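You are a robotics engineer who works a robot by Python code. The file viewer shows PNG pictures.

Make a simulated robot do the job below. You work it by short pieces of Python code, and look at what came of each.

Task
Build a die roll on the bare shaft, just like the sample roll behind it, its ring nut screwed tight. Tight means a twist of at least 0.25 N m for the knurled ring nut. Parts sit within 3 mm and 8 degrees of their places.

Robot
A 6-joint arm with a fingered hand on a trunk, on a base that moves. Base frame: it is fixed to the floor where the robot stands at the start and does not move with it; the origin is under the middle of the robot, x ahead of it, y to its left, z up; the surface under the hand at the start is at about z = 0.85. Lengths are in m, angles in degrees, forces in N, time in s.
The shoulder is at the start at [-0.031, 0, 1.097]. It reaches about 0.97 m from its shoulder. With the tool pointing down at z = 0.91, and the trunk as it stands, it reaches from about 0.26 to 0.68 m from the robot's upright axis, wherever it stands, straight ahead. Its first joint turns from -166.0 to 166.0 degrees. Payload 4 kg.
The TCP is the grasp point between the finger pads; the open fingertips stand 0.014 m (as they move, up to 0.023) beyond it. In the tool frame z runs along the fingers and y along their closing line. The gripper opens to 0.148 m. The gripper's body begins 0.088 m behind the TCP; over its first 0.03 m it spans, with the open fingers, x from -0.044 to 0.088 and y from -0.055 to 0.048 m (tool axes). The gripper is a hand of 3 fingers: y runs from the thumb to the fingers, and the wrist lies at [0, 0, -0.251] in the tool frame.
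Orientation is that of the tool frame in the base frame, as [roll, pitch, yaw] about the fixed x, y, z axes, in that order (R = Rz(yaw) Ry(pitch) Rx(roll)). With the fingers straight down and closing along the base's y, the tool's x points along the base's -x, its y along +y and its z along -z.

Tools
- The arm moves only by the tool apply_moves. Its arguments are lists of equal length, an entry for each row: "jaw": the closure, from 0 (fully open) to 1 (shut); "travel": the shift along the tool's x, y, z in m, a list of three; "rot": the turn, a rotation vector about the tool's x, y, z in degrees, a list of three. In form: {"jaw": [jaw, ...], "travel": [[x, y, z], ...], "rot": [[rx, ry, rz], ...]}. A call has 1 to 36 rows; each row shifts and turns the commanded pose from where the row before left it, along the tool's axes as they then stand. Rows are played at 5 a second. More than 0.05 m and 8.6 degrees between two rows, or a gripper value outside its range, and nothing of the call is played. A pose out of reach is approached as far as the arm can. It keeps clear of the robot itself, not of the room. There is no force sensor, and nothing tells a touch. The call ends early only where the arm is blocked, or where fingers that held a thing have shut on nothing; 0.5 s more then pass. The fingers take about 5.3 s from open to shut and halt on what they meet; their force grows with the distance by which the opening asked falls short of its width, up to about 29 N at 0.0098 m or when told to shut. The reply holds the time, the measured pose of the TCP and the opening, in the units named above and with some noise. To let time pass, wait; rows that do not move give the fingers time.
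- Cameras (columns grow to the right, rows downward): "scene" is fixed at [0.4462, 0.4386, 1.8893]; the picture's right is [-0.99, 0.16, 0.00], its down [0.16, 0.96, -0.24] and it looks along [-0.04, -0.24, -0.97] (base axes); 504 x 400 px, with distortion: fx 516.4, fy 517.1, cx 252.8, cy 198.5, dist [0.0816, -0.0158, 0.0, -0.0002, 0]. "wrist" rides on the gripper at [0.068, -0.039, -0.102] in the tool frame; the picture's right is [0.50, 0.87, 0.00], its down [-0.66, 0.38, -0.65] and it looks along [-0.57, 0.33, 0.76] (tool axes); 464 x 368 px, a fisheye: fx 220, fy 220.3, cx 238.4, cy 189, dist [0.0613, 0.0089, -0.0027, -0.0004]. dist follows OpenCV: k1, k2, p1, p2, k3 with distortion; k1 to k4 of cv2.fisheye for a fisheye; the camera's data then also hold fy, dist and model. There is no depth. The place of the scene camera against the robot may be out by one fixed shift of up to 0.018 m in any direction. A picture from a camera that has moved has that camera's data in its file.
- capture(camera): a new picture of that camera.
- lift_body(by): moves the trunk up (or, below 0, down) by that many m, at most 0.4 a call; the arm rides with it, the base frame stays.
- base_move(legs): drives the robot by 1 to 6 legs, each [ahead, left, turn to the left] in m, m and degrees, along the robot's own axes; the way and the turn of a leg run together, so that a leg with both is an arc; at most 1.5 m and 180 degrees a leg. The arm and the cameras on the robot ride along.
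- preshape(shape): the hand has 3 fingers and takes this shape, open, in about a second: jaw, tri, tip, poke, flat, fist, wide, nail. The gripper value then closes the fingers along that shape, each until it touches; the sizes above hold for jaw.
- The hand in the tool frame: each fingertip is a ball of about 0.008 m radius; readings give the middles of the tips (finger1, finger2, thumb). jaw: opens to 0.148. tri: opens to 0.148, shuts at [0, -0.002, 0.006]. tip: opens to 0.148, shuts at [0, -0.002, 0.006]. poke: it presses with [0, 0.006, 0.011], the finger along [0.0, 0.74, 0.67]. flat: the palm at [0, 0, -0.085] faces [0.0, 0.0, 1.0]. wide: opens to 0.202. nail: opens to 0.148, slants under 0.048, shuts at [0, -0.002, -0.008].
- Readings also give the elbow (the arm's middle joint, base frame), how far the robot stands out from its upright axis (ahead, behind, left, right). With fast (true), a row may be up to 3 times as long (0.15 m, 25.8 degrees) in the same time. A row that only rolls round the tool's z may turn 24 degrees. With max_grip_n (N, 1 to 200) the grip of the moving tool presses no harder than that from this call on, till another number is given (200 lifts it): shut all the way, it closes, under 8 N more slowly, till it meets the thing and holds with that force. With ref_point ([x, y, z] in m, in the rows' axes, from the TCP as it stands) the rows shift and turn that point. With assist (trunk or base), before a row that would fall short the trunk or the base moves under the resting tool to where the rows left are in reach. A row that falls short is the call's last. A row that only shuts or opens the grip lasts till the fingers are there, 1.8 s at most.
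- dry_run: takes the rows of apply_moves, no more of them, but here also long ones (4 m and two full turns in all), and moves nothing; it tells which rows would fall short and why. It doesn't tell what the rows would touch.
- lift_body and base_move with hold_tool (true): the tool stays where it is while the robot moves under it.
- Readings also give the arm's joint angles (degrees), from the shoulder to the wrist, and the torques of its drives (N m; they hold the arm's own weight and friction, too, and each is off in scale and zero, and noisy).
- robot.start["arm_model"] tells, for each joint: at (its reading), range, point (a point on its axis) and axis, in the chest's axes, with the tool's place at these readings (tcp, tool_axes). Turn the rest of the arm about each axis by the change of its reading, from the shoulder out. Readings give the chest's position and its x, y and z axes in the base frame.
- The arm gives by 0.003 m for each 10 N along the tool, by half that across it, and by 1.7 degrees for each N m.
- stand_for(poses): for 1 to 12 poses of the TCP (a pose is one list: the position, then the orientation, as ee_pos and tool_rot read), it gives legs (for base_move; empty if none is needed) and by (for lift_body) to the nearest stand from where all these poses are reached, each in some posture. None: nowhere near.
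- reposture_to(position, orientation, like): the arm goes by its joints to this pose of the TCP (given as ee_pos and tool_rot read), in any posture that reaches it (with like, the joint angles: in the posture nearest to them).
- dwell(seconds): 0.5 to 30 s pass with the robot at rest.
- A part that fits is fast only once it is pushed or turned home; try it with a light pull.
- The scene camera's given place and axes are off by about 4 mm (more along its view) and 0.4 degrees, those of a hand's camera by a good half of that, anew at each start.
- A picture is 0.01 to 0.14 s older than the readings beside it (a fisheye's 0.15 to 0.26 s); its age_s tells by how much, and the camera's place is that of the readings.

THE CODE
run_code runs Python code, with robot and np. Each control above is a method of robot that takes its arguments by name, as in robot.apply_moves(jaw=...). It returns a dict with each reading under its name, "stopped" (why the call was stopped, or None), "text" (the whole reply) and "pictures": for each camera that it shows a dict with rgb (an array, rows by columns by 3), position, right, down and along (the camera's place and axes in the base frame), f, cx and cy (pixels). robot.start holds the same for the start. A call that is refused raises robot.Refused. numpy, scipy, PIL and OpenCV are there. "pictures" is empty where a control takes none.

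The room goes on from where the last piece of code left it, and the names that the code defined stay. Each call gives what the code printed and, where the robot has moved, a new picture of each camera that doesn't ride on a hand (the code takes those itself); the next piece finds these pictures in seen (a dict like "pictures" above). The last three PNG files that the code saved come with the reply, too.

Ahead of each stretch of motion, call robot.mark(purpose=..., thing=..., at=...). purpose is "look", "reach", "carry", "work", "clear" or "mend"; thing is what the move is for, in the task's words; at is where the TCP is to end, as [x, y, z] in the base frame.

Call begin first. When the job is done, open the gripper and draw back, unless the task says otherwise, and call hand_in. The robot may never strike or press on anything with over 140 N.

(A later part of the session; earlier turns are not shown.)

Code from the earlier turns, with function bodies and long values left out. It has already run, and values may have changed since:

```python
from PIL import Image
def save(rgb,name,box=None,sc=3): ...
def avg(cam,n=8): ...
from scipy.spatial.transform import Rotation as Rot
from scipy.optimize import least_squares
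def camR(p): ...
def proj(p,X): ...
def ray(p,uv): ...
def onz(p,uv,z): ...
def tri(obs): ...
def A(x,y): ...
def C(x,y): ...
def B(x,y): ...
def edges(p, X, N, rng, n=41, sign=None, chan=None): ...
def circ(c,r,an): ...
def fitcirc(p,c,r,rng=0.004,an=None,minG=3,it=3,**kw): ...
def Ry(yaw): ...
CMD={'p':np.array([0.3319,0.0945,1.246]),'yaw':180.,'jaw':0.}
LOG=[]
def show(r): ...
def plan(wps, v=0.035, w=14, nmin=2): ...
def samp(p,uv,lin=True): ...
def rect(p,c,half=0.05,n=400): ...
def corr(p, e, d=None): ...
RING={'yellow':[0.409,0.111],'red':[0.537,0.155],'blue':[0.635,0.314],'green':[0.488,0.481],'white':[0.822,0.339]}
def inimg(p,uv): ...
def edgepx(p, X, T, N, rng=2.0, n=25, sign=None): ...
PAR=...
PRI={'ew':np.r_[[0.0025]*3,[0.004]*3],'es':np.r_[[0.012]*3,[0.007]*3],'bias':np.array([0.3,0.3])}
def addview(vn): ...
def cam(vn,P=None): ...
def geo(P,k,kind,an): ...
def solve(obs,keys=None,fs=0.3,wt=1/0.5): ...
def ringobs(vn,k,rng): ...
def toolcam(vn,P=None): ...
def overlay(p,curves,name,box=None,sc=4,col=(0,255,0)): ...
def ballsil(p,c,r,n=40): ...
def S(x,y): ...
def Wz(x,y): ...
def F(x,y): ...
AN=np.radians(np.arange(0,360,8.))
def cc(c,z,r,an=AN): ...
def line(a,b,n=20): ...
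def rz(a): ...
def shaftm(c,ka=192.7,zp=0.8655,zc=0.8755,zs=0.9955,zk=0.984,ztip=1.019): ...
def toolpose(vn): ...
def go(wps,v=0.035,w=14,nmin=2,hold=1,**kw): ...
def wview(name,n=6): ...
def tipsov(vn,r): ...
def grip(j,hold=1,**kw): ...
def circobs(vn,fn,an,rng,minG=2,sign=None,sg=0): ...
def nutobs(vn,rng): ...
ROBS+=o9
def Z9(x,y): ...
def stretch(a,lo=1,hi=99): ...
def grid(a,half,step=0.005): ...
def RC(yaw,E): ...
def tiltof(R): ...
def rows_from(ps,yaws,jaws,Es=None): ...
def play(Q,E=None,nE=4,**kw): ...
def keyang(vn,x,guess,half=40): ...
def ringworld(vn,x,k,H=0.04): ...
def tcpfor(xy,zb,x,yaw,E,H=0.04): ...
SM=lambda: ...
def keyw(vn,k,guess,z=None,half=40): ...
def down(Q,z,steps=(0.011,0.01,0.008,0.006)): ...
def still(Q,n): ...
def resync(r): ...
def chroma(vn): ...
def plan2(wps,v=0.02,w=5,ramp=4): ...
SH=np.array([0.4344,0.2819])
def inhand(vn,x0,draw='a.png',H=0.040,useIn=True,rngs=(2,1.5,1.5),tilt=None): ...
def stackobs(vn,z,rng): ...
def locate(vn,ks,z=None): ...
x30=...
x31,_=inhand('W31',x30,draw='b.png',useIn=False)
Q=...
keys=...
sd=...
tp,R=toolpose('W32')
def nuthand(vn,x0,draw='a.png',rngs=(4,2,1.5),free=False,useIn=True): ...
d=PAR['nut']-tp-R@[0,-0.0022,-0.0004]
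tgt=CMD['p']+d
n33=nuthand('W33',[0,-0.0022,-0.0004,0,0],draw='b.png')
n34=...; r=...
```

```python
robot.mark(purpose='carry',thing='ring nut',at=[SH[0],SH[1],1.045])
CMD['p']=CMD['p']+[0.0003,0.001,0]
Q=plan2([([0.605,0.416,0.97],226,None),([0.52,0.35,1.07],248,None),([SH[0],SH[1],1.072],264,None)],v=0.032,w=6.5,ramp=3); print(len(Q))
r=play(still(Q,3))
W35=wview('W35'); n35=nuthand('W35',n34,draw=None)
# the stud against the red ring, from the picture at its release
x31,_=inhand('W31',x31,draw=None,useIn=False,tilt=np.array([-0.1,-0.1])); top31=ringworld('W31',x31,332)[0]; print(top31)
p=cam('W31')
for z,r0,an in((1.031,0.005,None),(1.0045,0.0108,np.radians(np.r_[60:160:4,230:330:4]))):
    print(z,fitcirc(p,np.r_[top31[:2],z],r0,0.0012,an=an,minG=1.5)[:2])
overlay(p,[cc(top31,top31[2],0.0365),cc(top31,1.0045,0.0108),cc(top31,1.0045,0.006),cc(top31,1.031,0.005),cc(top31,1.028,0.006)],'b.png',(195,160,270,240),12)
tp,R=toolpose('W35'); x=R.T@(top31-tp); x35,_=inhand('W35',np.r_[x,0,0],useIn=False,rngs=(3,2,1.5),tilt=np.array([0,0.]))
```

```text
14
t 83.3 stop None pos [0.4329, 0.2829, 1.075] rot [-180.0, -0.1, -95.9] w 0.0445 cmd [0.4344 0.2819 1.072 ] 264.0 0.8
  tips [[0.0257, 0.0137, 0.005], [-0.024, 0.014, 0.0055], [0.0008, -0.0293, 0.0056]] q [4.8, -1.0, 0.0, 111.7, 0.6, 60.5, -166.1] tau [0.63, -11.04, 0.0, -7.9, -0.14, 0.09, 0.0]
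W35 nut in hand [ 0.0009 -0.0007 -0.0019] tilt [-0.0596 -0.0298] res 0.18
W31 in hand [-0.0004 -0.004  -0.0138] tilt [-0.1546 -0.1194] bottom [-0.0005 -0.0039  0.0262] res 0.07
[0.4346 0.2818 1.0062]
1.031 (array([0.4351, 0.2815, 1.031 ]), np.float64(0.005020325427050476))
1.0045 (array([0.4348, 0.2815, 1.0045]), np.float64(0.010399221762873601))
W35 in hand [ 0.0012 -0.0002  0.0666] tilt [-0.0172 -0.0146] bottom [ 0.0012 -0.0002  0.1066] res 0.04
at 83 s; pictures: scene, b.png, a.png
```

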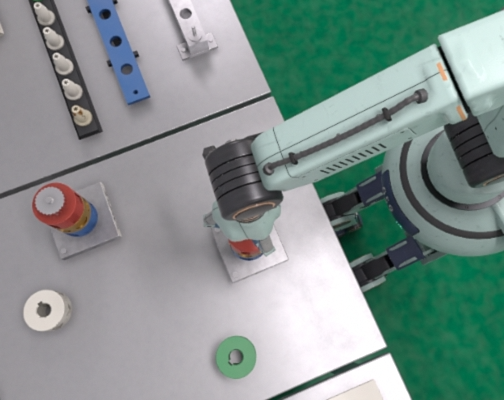

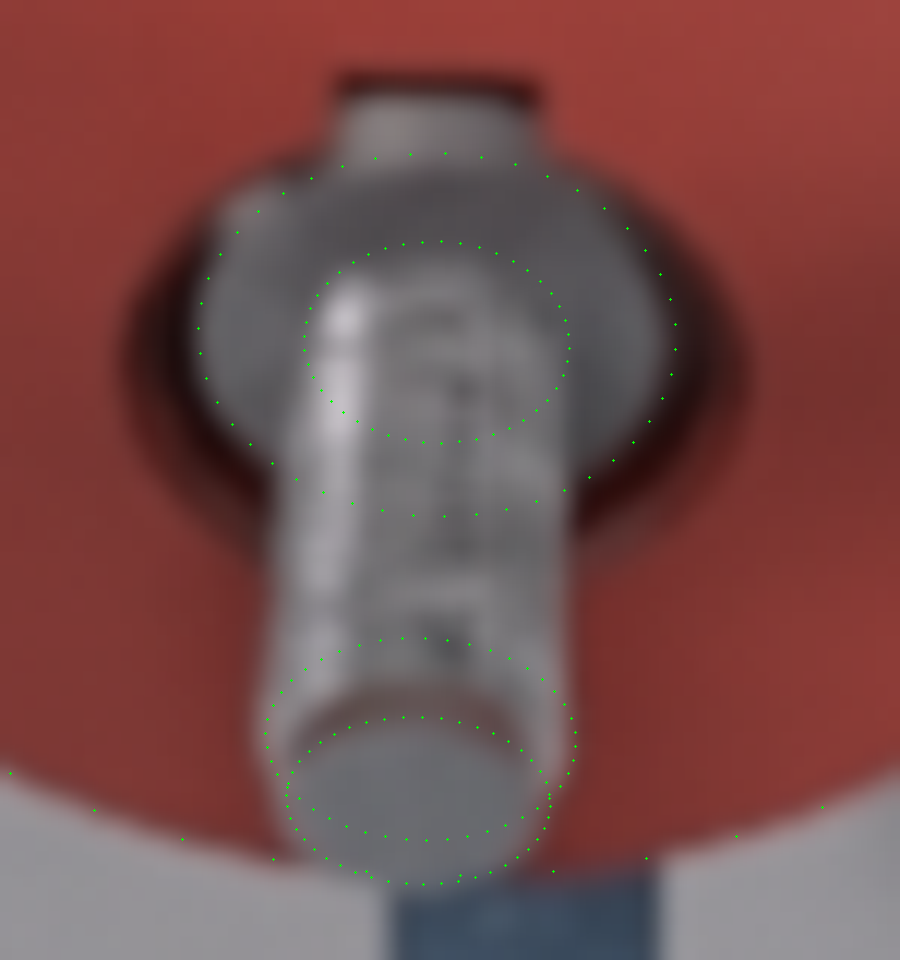

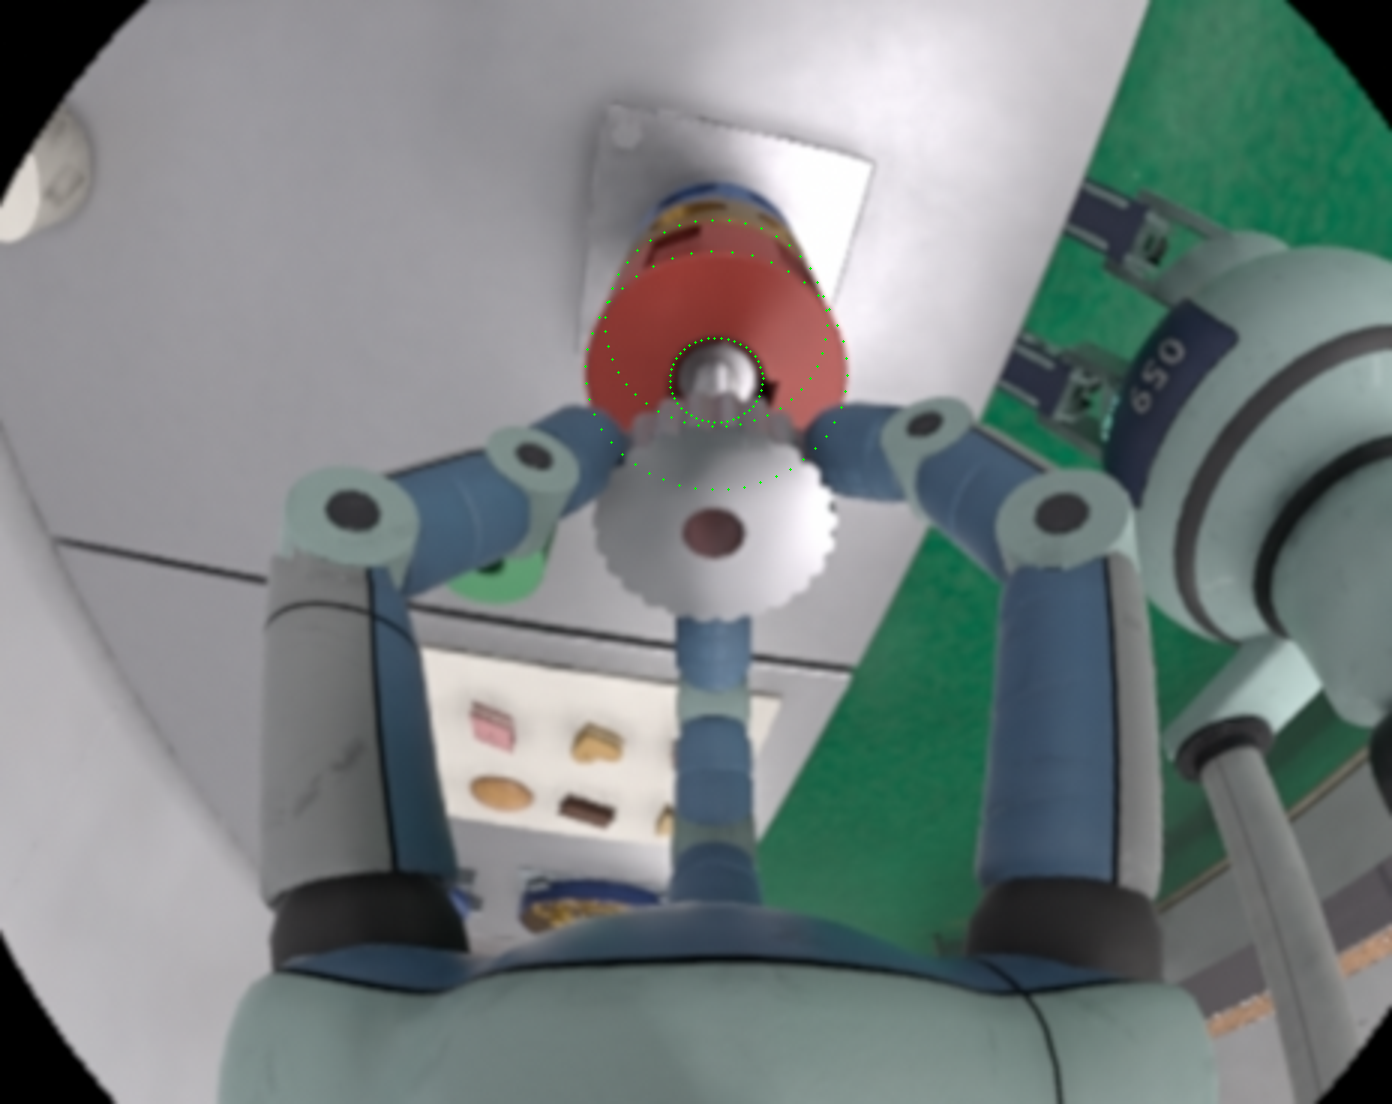

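```python
r=go([(CMD['p']-[0,0,0.0235],None,None)],v=0.007,hold=3)
W36=wview('W36'); n36=nuthand('W36',n35,draw=None)
def redin(vn,draw='a.png'):
    tp,R=toolpose(vn); x=R.T@(top31-tp); z=R.T@[0,0,-1.]; tl=np.array([-z[1],z[0]])
    return inhand(vn,np.r_[x,tl],draw=draw,useIn=False,rngs=(3,2,1.5),tilt=np.degrees(tl))[0]
x36=redin('W36')
```

```text
t 85.0 stop None pos [0.4336, 0.2825, 1.0502] rot [-180.0, -0.1, -95.9] w 0.0439 cmd [0.4344 0.2819 1.0485] 264.0 0.8
  tips [[0.0256, 0.0139, 0.0051], [-0.024, 0.014, 0.0055], [0.0008, -0.0293, 0.0056]] q [4.8, 0.8, 0.0, 114.1, 0.6, 56.4, -166.1] tau [0.54, -11.82, -0.13, -7.36, 0.02, -0.08, -0.04]
W36 nut in hand [ 0.0006 -0.0006 -0.0016] tilt [-0.1008 -0.0375] res 0.22
W36 in hand [ 0.0001 -0.0008  0.0426] tilt [ 0.0596 -0.245 ] bottom [-0.0001 -0.0008  0.0826] res 0.04
at 85 s; pictures: scene, a.png
```

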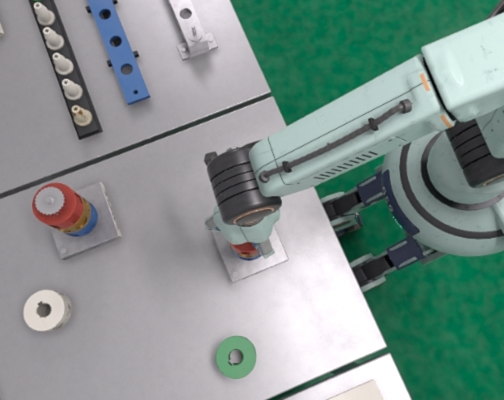

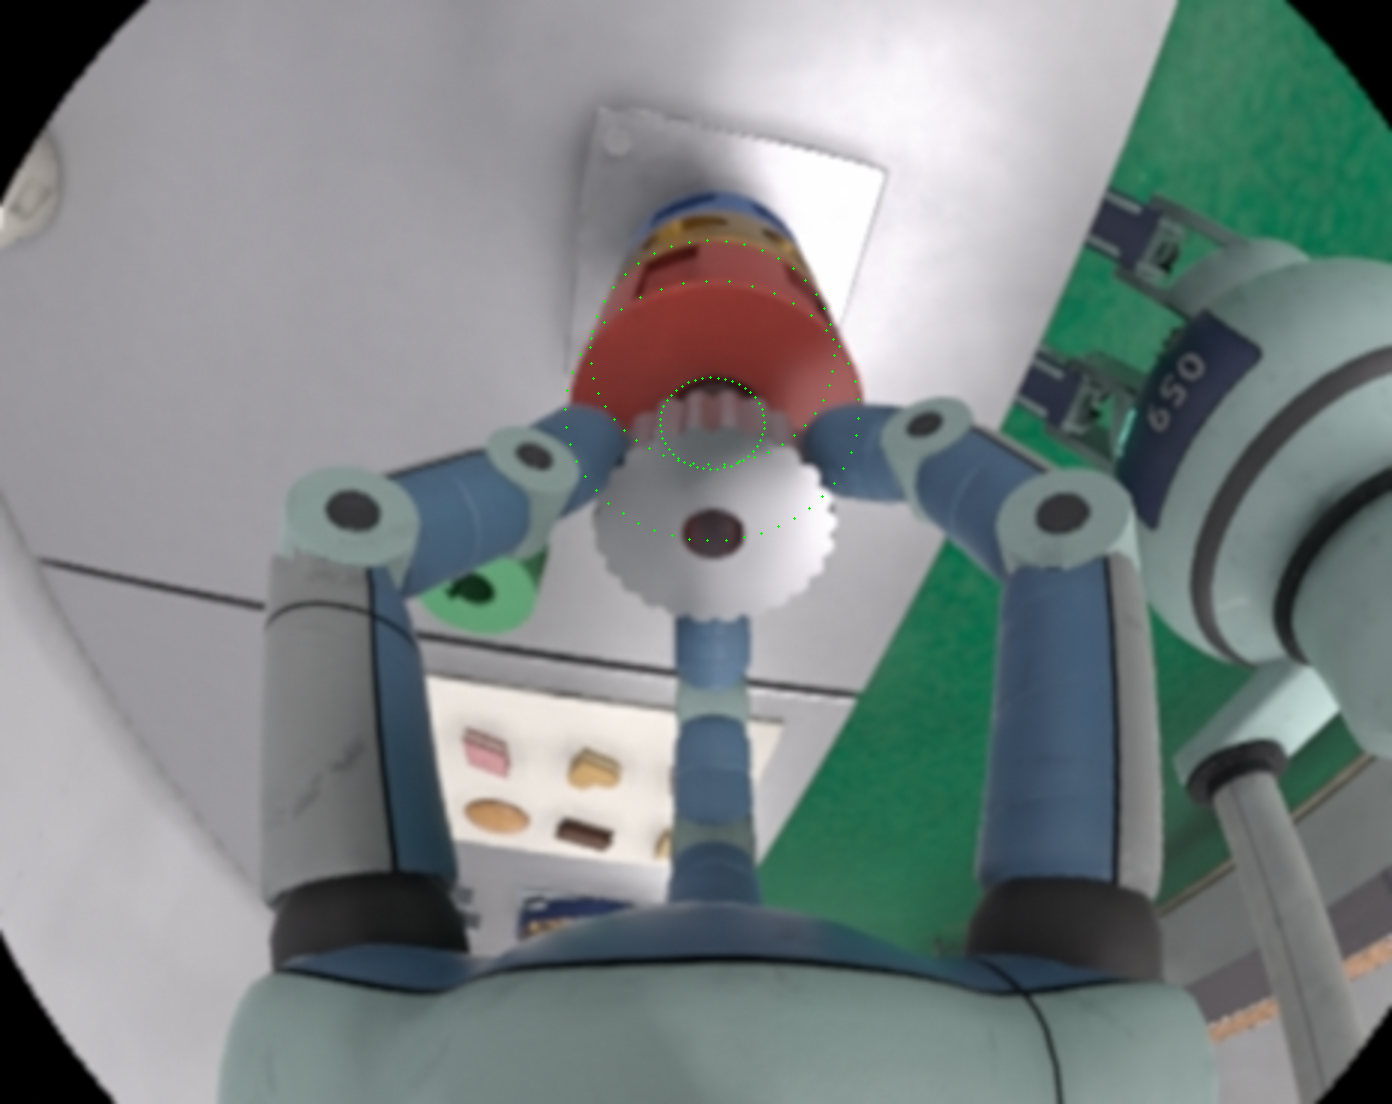

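```python
robot.mark(purpose='carry',thing='ring nut',at=[0.4344,0.2825,1.038])
for dz in(0.0065,0.003,0.003,0.003):
    r=go([(CMD['p']-[0,0,dz],None,None)],v=0.0022,hold=1)
    if r['joint torques'][3]>-6.4 or r['stopped']: break
W37=wview('W37'); n37=nuthand('W37',n36,draw='b.png',free=True); x37=redin('W37'); print('gap',x37[2]-n37[2]-0.016)
```

```text
t 86.1 stop None pos [0.4346, 0.2812, 1.0427] rot [-180.0, -0.2, -95.9] w 0.044 cmd [0.4344 0.2819 1.042 ] 264.0 0.8
  tips [[0.0256, 0.0139, 0.0051], [-0.024, 0.014, 0.0055], [0.0008, -0.0293, 0.0056]] q [4.8, 1.3, 0.0, 114.7, 0.6, 55.4, -166.1] tau [0.66, -11.86, -0.06, -7.43, 0.08, -0.22, -0.08]
t 87.0 stop None pos [0.4335, 0.2828, 1.0397] rot [-180.0, -0.2, -95.9] w 0.044 cmd [0.4344 0.2819 1.039 ] 264.0 0.8
  tips [[0.0256, 0.0139, 0.0051], [-0.024, 0.014, 0.0055], [0.0008, -0.0293, 0.0056]] q [4.7, 1.5, 0.0, 114.9, 0.6, 54.9, -166.0] tau [-0.08, -11.93, -0.08, -7.52, 0.23, -0.31, 0.0]
t 88.1 stop None pos [0.4335, 0.2818, 1.0358] rot [-180.0, -0.2, -96.0] w 0.0438 cmd [0.4344 0.2819 1.036 ] 264.0 0.8
  tips [[0.0262, 0.0127, 0.0045], [-0.024, 0.014, 0.0055], [0.0008, -0.0293, 0.0056]] q [4.7, 1.8, 0.0, 115.2, 0.6, 54.3, -166.0] tau [-0.03, -11.52, -0.1, -8.34, 0.45, -0.72, -0.07]
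t 88.9 stop None pos [0.433, 0.2811, 1.0337] rot [-180.0, -0.2, -96.0] w 0.0439 cmd [0.4344 0.2819 1.033 ] 264.0 0.8
  tips [[0.0263, 0.0128, 0.0049], [-0.024, 0.014, 0.0055], [0.0008, -0.0293, 0.0056]] q [4.8, 2.1, 0.0, 115.5, 0.6, 53.8, -166.0] tau [-0.3, -12.99, -0.12, -8.67, 0.38, -1.06, -0.02]
W37 nut in hand [ 0.0012 -0.0009 -0.0015] tilt [-1.0929 -0.5116] res 0.23
W37 in hand [-0.0005  0.0004  0.027 ] tilt [0.2154 0.1678] bottom [-0.0004  0.0003  0.067 ] res 0.22
gap 0.012499026507987017
at 89 s; pictures: scene, b.png, a.png
```

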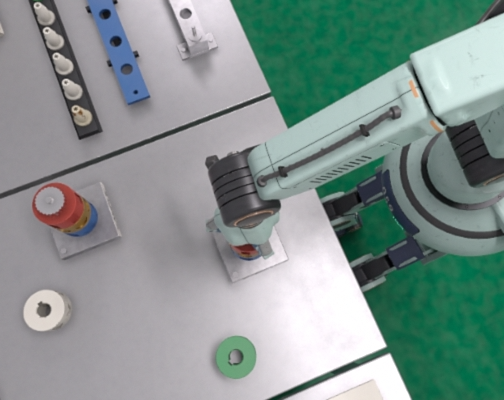

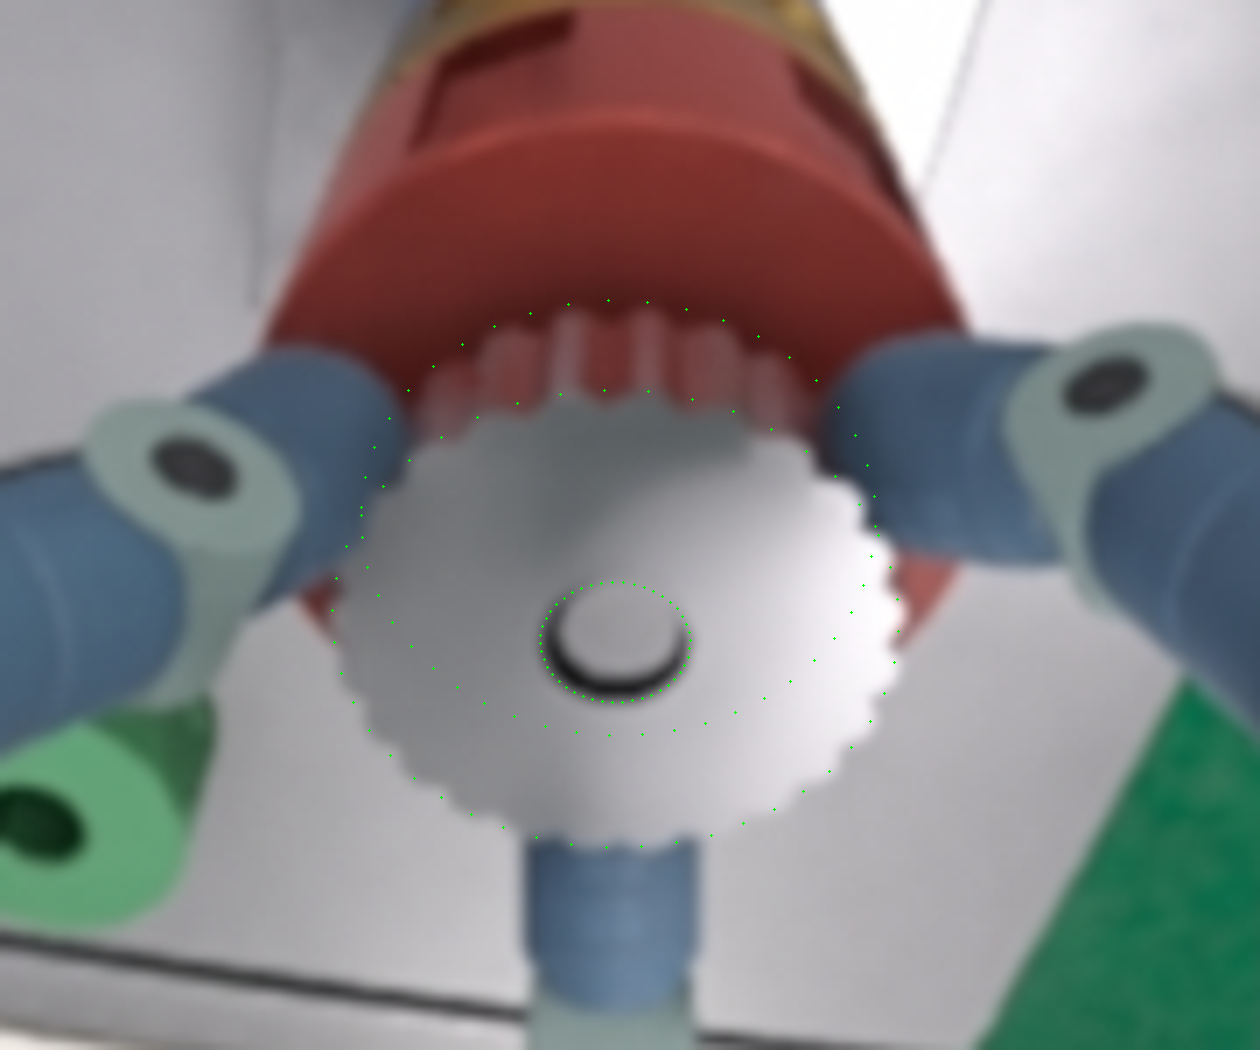

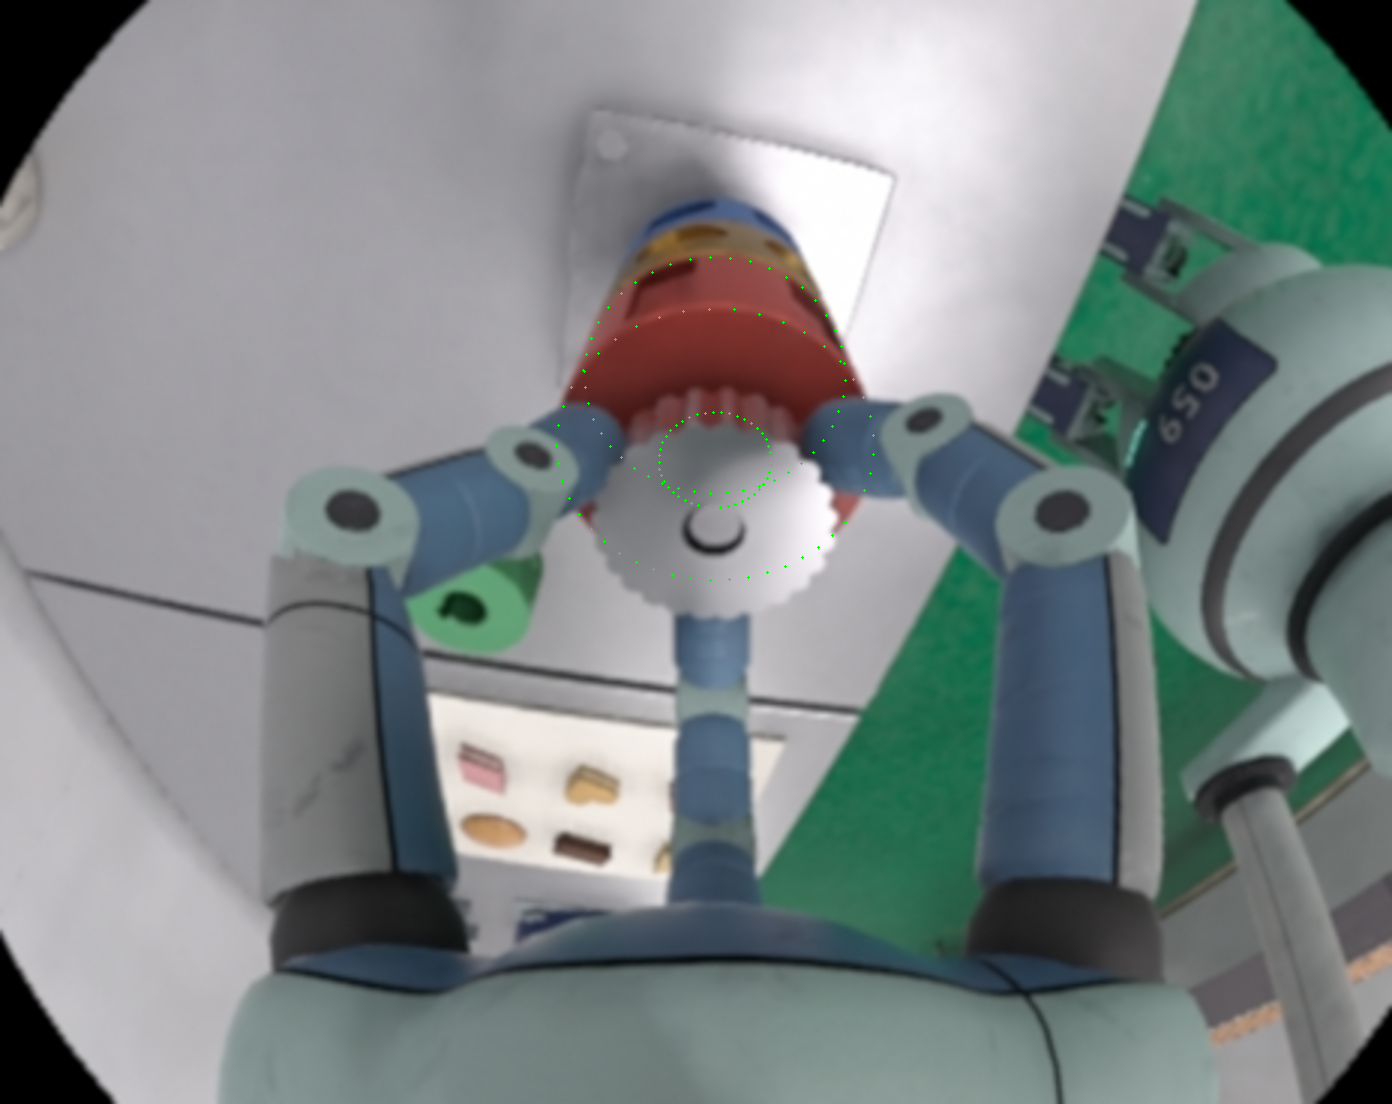

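```python
AM=robot.start['arm_model']
def fk(r):
    q=np.array(r['joint angles']); R=np.eye(3); t=np.zeros(3); P=[];Ax=[]
    for i in range(7):
        p=R@AM['point'][i]+t; a=R@AM['axis'][i]; P.append(p); Ax.append(a)
        Ri=Rot.from_rotvec(a*np.radians(q[i]-AM['at'][i])).as_matrix(); R=Ri@R; t=Ri@(t-p)+p
    tcp=R@AM['tcp']+t; Cx=np.array(r['chest axes']).T; c=np.array(r['chest position'])
    P=np.array(P)@Cx.T+c; Ax=np.array(Ax)@Cx.T; tcp=Cx@tcp+c
    return tcp,np.c_[np.cross(Ax,tcp-P),Ax]
free=[r_ for c_,r_ in LOG if r_['width']>0.078]
def feat(r_):
    q=np.radians(r_['joint angles']); th=0.155*np.cos(q[0]); return [np.sin(q[1]+th),np.sin(q[1]+q[3]+th),np.cos(q[1]+q[3]+th),1]
Ff=np.array([feat(r_) for r_ in free]); Tf=np.array([r_['joint torques'] for r_ in free])
c2=np.linalg.lstsq(Ff,Tf[:,1],rcond=None)[0]; c4=np.linalg.lstsq(Ff[:,1:],Tf[:,3],rcond=None)[0]
f1=lambda r_:[np.sin(np.radians(r_['joint angles'][0]))*np.dot(feat(r_),c2),1]
c1=np.linalg.lstsq([f1(r_) for r_ in free],Tf[:,0],rcond=None)[0]
def tg(r_): f=np.array(feat(r_)); m=Tf.mean(0); return np.array([np.dot(f1(r_),c1),f@c2,m[2],f[1:]@c4,m[4],m[5],m[6]])
SIG=np.std([np.array(r_['joint torques'])-tg(r_) for r_ in free],0); print(len(free),SIG,Tf.mean(0))
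def wrench(r_):
    # force (base axes) and twist about z that the room puts on the tool
    J=fk(r_)[1][:,[0,1,2,5]]; d=np.array(r_['joint torques'])-tg(r_)
    return np.linalg.lstsq(J/SIG[:,None],-d/SIG,rcond=None)[0]
for c_,r_ in LOG[-24:]: print(r_['t'],r_['width'],np.round(wrench(r_),2),c_['p'],r_['ee_pos'])
```

```text
15 [0.1571 0.2761 0.0571 0.1571 0.0338 0.0516 0.0224] [  0.9127 -18.8787  -0.082   -6.2127  -0.054    0.016   -0.0367]
48.2 0.0682 [  0.29  -0.12 -12.65  -0.03] [0.4346 0.2843 1.0707] [0.4345, 0.2869, 1.0706]
50.1 0.0682 [  0.03   0.1  -12.01   0.  ] [0.4357 0.2807 1.0343] [0.436, 0.282, 1.0333]
52.0 0.0682 [ -0.36  -0.48 -11.79   0.02] [0.4354 0.2813 1.0103] [0.4362, 0.2816, 1.0109]
54.8 0.0682 [-1.3  -0.52 -9.79  0.01] [0.4354 0.2813 0.9505] [0.4352, 0.2838, 0.9514]
55.3 0.0682 [-1.94 -0.29 -5.61  0.07] [0.4354 0.2813 0.949 ] [0.4351, 0.2837, 0.9513]
56.5 0.0882 [ 0.2  -0.02  0.02 -0.  ] [0.4354 0.2813 0.949 ] [0.4357, 0.284, 0.9484]
60.4 0.106 [ 0.15  0.06 -0.37  0.01] [0.5422 0.1609 0.8765] [0.5424, 0.1607, 0.8766]
62.0 0.0701 [0.44 0.59 0.16 0.02] [0.5422 0.1609 0.8765] [0.5425, 0.1608, 0.8766]
62.5 0.0698 [ 0.36  0.28 -1.6   0.03] [0.5422 0.1609 0.8765] [0.5424, 0.1606, 0.8761]
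66.0 0.0696 [ 0.22 -0.05 -2.35 -0.02] [0.4338 0.2851 1.0727] [0.4325, 0.2862, 1.0722]
67.9 0.0696 [ 0.26 -0.01 -2.5  -0.02] [0.4353 0.2847 1.0366] [0.4348, 0.2837, 1.0368]
69.8 0.0696 [ 0.06 -0.66 -1.36 -0.02] [0.4349 0.2857 1.0126] [0.4344, 0.2856, 1.013]
71.5 0.0696 [-0.19 -0.15  7.44 -0.  ] [0.4349 0.2857 0.9897] [0.4336, 0.2839, 0.9948]
72.9 0.0885 [ 0.12  0.02 -0.35 -0.02] [0.4349 0.2857 0.9932] [0.4339, 0.2841, 0.9946]
76.2 0.0888 [-0.01  0.06  0.04  0.03] [0.6184 0.4258 0.895 ] [0.6179, 0.4227, 0.8966]
77.9 0.0802 [ 0.12  0.12 -0.24  0.02] [0.6181 0.4255 0.8662] [0.6184, 0.4279, 0.8656]
79.2 0.0449 [-0.07 -0.23 -0.64  0.01] [0.6181 0.4255 0.8662] [0.6185, 0.4278, 0.8652]
79.8 0.0445 [ 0.04 -0.08 -1.65 -0.03] [0.6181 0.4255 0.8662] [0.6191, 0.4273, 0.8659]
83.3 0.0445 [ 0.08  0.32 -2.3   0.02] [0.4344 0.2819 1.072 ] [0.4329, 0.2829, 1.075]
85.0 0.0439 [-0.31 -0.47 -1.53 -0.01] [0.4344 0.2819 1.0485] [0.4336, 0.2825, 1.0502]
86.1 0.044 [-0.82 -0.8  -1.24 -0.04] [0.4344 0.2819 1.042 ] [0.4346, 0.2812, 1.0427]
87.0 0.044 [-1.05 -1.63 -1.15  0.02] [0.4344 0.2819 1.039 ] [0.4335, 0.2828, 1.0397]
88.1 0.0438 [-2.66 -2.86 -0.83 -0.02] [0.4344 0.2819 1.036 ] [0.4335, 0.2818, 1.0358]
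88.9 0.0439 [-3.79 -2.79 -1.81  0.01] [0.4344 0.2819 1.033 ] [0.433, 0.2811, 1.0337]
at 89 s; pictures: none, as the robot has not moved
```

```python
for i in range(4):
    f=wrench(r); d=np.r_[np.clip(f[:2]*0.00017,-0.0008,0.0008),-0.003]
    r=go([(CMD['p']+d,None,None)],v=0.003,hold=1); f=wrench(r); print(np.round(f,2))
    if f[2]>0.7 or r['stopped']: break
W38=wview('W38'); n38=nuthand('W38',n36,draw='b.png',useIn=False); x38=redin('W38'); print('gap',x38[2]-n38[2]-0.016)
```

```text
t 89.8 stop None pos [0.4328, 0.281, 1.0332] rot [-179.9, -0.2, -95.9] w 0.0443 cmd [0.4338 0.2814 1.03  ] 264.0 0.8
  tips [[0.0263, 0.0128, 0.0049], [-0.024, 0.014, 0.0055], [0.0008, -0.0293, 0.0056]] q [4.8, 2.0, 0.0, 115.7, 0.6, 53.5, -166.1] tau [0.42, -10.63, -0.13, -6.47, 0.19, -0.22, -0.09]
[-0.77 -1.37  1.86 -0.05]
W38 nut in hand [ 0.0009 -0.0004 -0.0015] tilt [-0.0934 -0.0379] res 0.51
W38 in hand [-0.0023 -0.0003  0.0285] tilt [-0.0265 -0.3153] bottom [-0.0025 -0.0003  0.0685] res 0.03
gap 0.01397403861528683
at 90 s; pictures: scene, b.png, a.png
```

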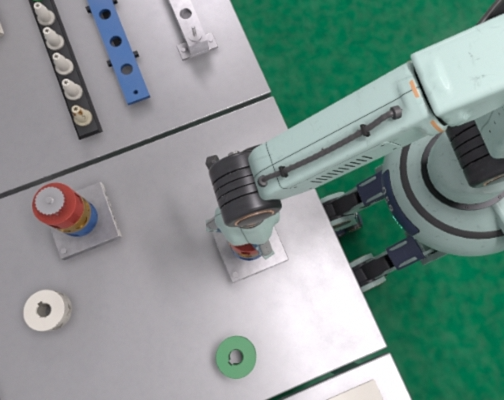

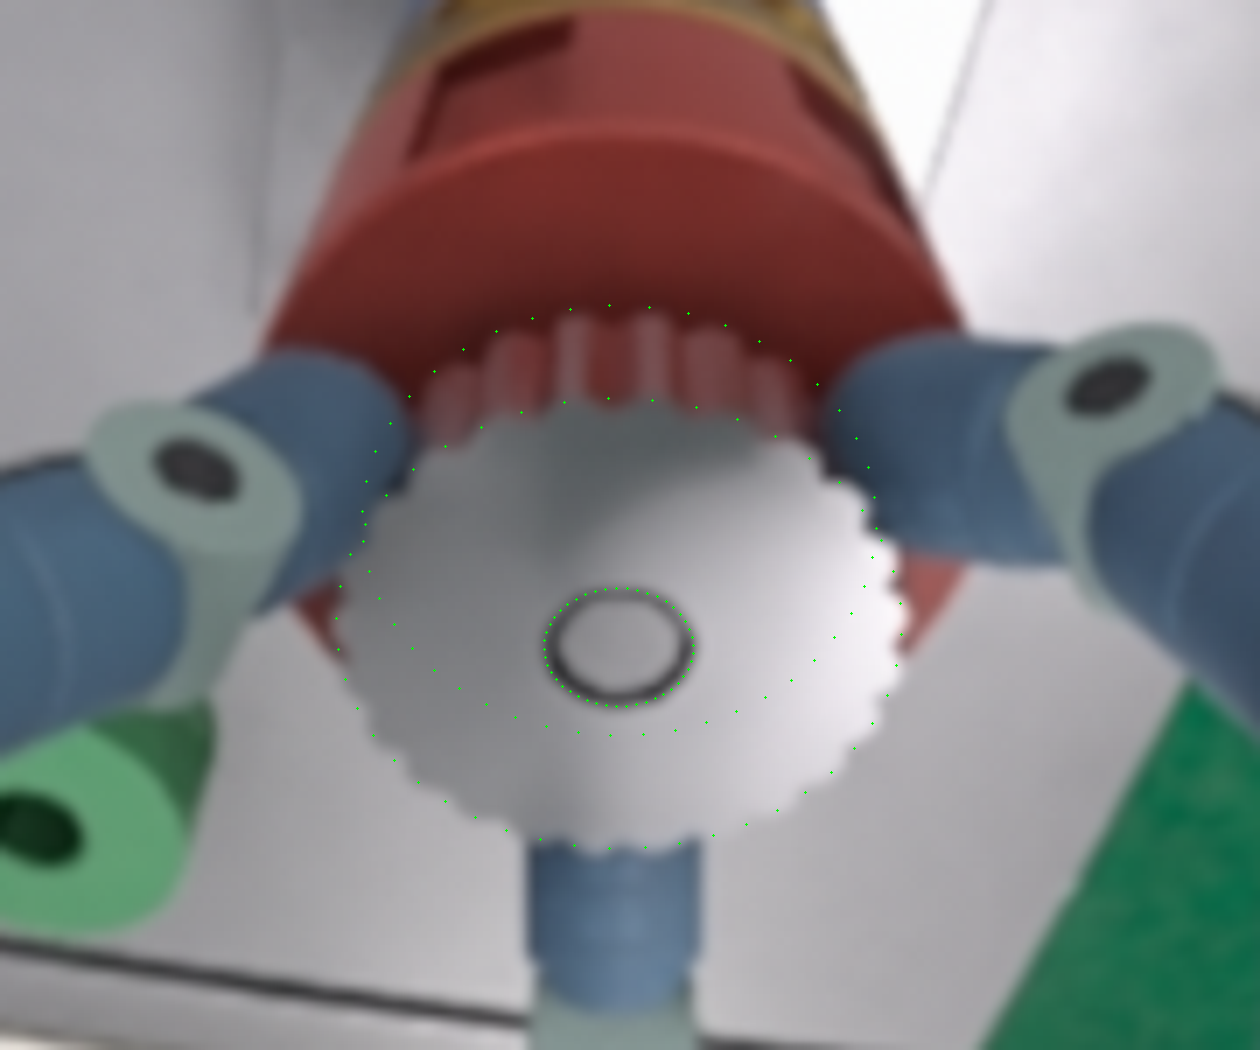

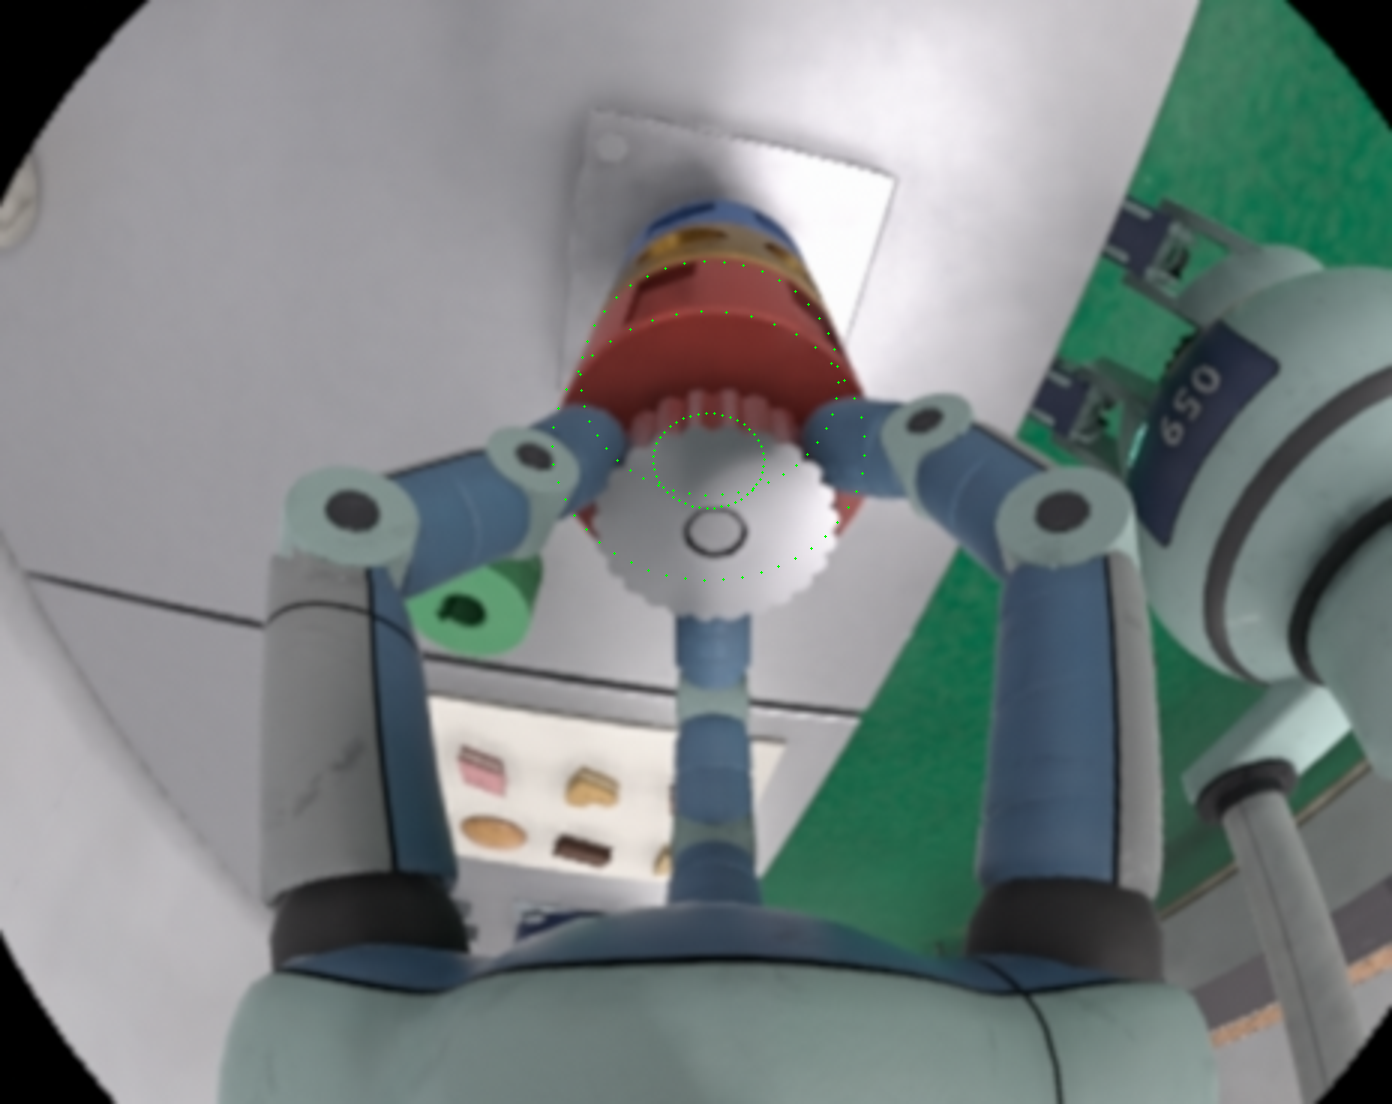

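```python
p=cam('P0'); a=fitcirc(p,[0.756,0.181,1.006],0.0365,0.004,an=np.radians(np.r_[-125:50:4])); print(a[:2]); SA=a[0][:2]
sm=[cc(SA,z,0.0365) for z in(0.886,0.926,0.966,1.006)]+[cc(SA,1.022,0.0235),cc(SA,1.031,0.005)]
a=overlay(cam('W2'),sm,None,(105,160,185,256),10); b=overlay(cam('P0'),sm,None,(25,165,105,261),10)
Image.fromarray(np.hstack([a,b])).save('a.png')
a=overlay(cam('W0'),sm,None,(160,190,220,262),13); b=overlay(cam('W20'),sm,None,(185,230,245,302),13)
Image.fromarray(np.hstack([a,b])).save('b.png')
```

```text
(array([0.7536, 0.1796, 1.006 ]), np.float64(0.036666289559289716))
at 90 s; pictures: a.png, b.png
```

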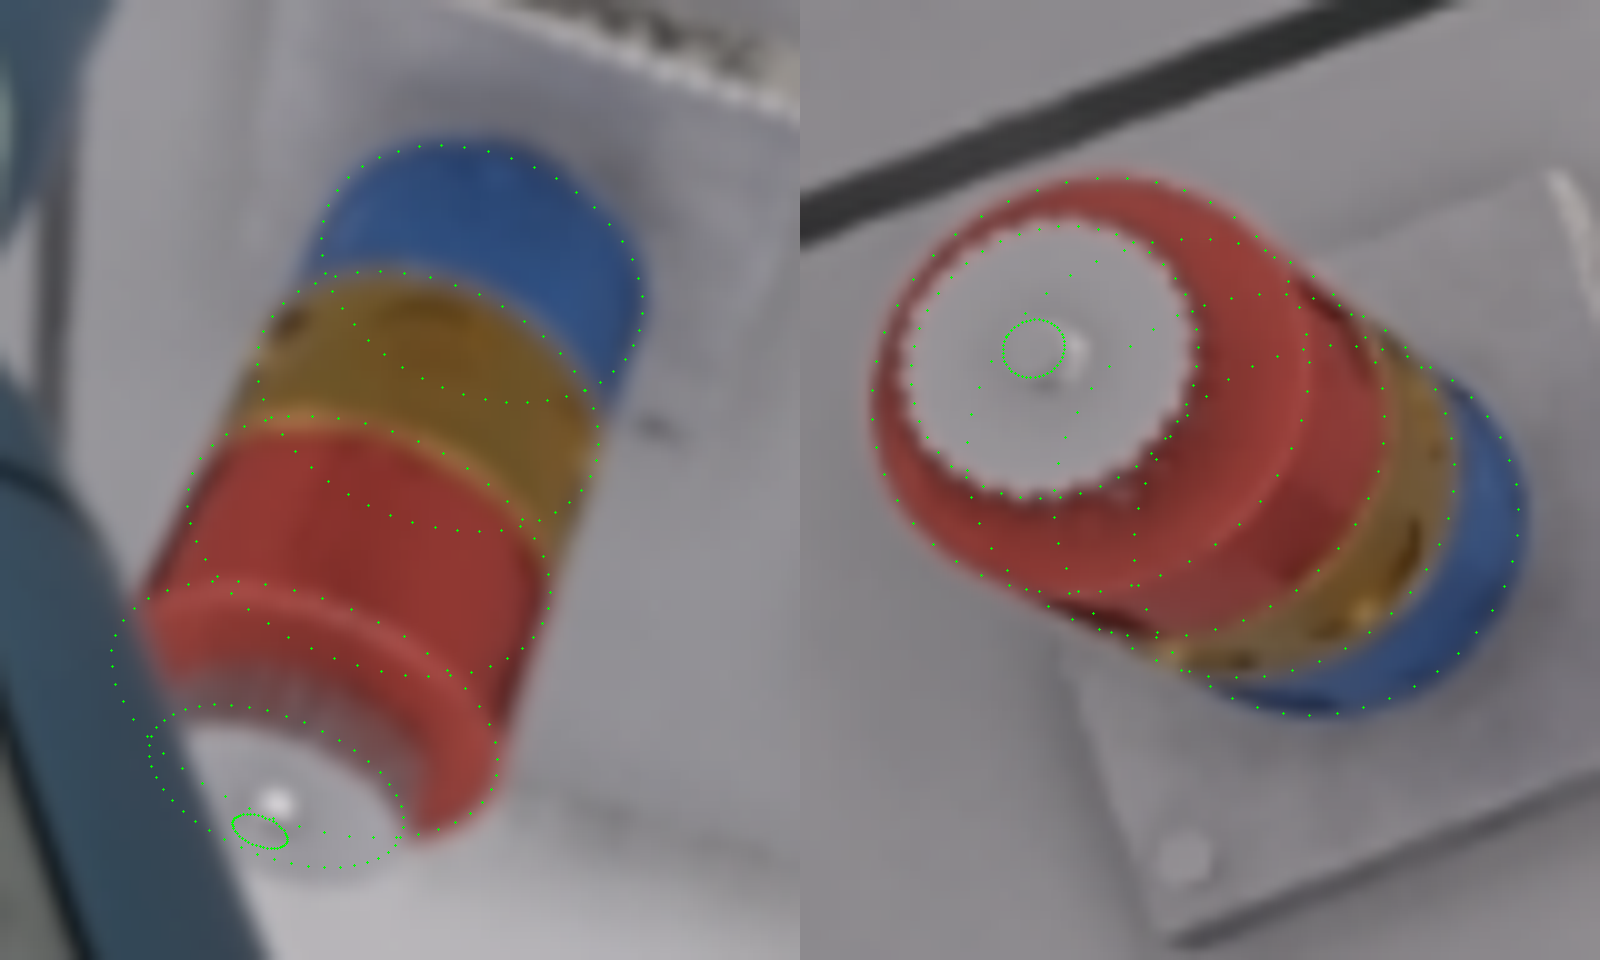

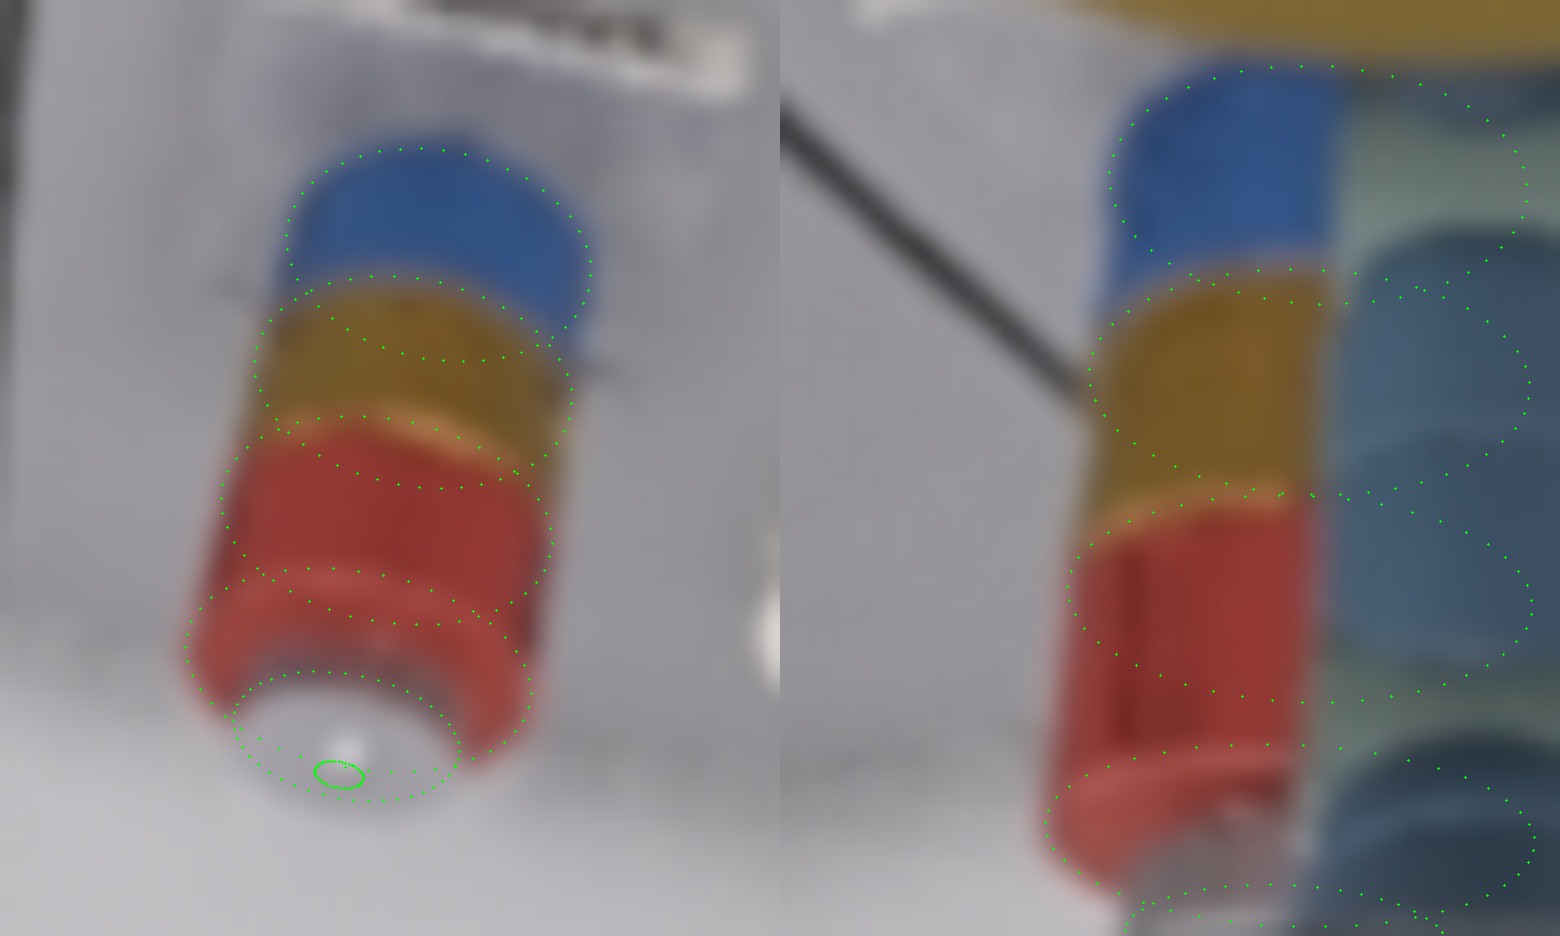

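```python
ECC=np.array([0.0003,-0.0002,0])
def turn(deg,dz=0,dxy=(0,0),step=20,hold=0,jaw=None,**kw):
    n=max(1,int(np.ceil(abs(deg)/step))+(1 if abs(deg)>step*2 else 0)); wt=np.minimum(1,np.minimum(np.arange(n)+1,n-np.arange(n))/2); u=np.cumsum(wt)/wt.sum()
    ax=CMD['p']+Ry(CMD['yaw'])@ECC; Q=[]
    for s in u:
        y=CMD['yaw']-deg*s; Q.append(np.r_[ax+np.r_[np.array(dxy)*min(1,3*s),dz*s]-Ry(y)@ECC,y,CMD['jaw'] if jaw is None else jaw])
    r=play(still(np.array(Q),hold),fast=True,**kw); print('  wrench',np.round(wrench(r),2)); return r
robot.mark(purpose='work',thing='ring nut',at=[0.4335,0.2812,1.03])
for a in(60,90,90,90):
    f=wrench(r)
    r=turn(a,dz=-0.00175*a/360+np.clip((f[2]-2)*0.0002,-0.0007,0.0007),dxy=np.clip(f[:2]*0.00008,-0.0005,0.0005),step=15)
    f=wrench(r)
    if r['stopped'] or abs(f[3])>0.2 or np.abs(f[:3]).max()>12: break
W39=wview('W39'); n39=nuthand('W39',n38,draw='b.png',useIn=False)
```

```text
t 91.2 stop None pos [0.4331, 0.282, 1.0326] rot [180.0, -0.2, -156.1] w 0.045 cmd [0.4341 0.2813 1.0297] 204.0 0.8
  tips [[0.0249, 0.0138, 0.0054], [-0.0249, 0.0123, 0.0048], [-0.0002, -0.0297, 0.0059]] q [4.9, 2.1, 0.0, 115.6, 0.8, 53.6, -106.2] tau [1.03, -10.15, -0.09, -5.85, 0.12, 0.1, -0.02]
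  wrench [ 0.35 -0.51  2.44  0.04]
t 93.1 stop None pos [0.4349, 0.2811, 1.0317] rot [-179.8, 0.1, 113.7] w 0.0454 cmd [0.4342 0.2808 1.0293] 114.0 0.8
  tips [[0.0247, 0.0135, 0.0049], [-0.0247, 0.0126, 0.0044], [-0.0001, -0.029, 0.0051]] q [4.9, 2.2, 0.0, 115.6, 0.6, 53.4, -15.9] tau [-0.07, -10.4, -0.15, -4.49, 0.18, 0.59, 0.0]
  wrench [ 2.55 -0.91  3.06  0.02]
t 94.8 stop None pos [0.4336, 0.2797, 1.0315] rot [-180.0, 0.0, 23.7] w 0.0456 cmd [0.4339 0.2806 1.0291] 24.0 0.8
  tips [[0.0247, 0.0135, 0.0049], [-0.0247, 0.0126, 0.0044], [-0.0001, -0.029, 0.0051]] q [5.1, 2.1, 0.0, 115.8, 0.9, 53.3, 73.8] tau [-0.58, -10.59, -0.01, -4.92, 0.71, 0.28, -0.05]
  wrench [ 1.69 -3.54  3.13 -0.01]
t 96.5 stop None pos [0.4337, 0.2807, 1.0312] rot [179.8, 0.0, -66.1] w 0.0455 cmd [0.4339 0.2808 1.0289] -66.0 0.8
  tips [[0.0269, 0.0131, 0.0046], [-0.0239, 0.013, 0.0052], [-0.0001, -0.029, 0.0051]] q [5.0, 2.1, 0.0, 115.9, 0.9, 53.2, 163.7] tau [0.42, -11.75, -0.07, -6.49, 0.38, -0.13, 0.03]
  wrench [-0.21 -1.84  0.3   0.08]
W39 nut in hand [ 0.0007  0.     -0.0018] tilt [-0.1066 -0.0361] res 0.44
at 97 s; pictures: scene, b.png
```

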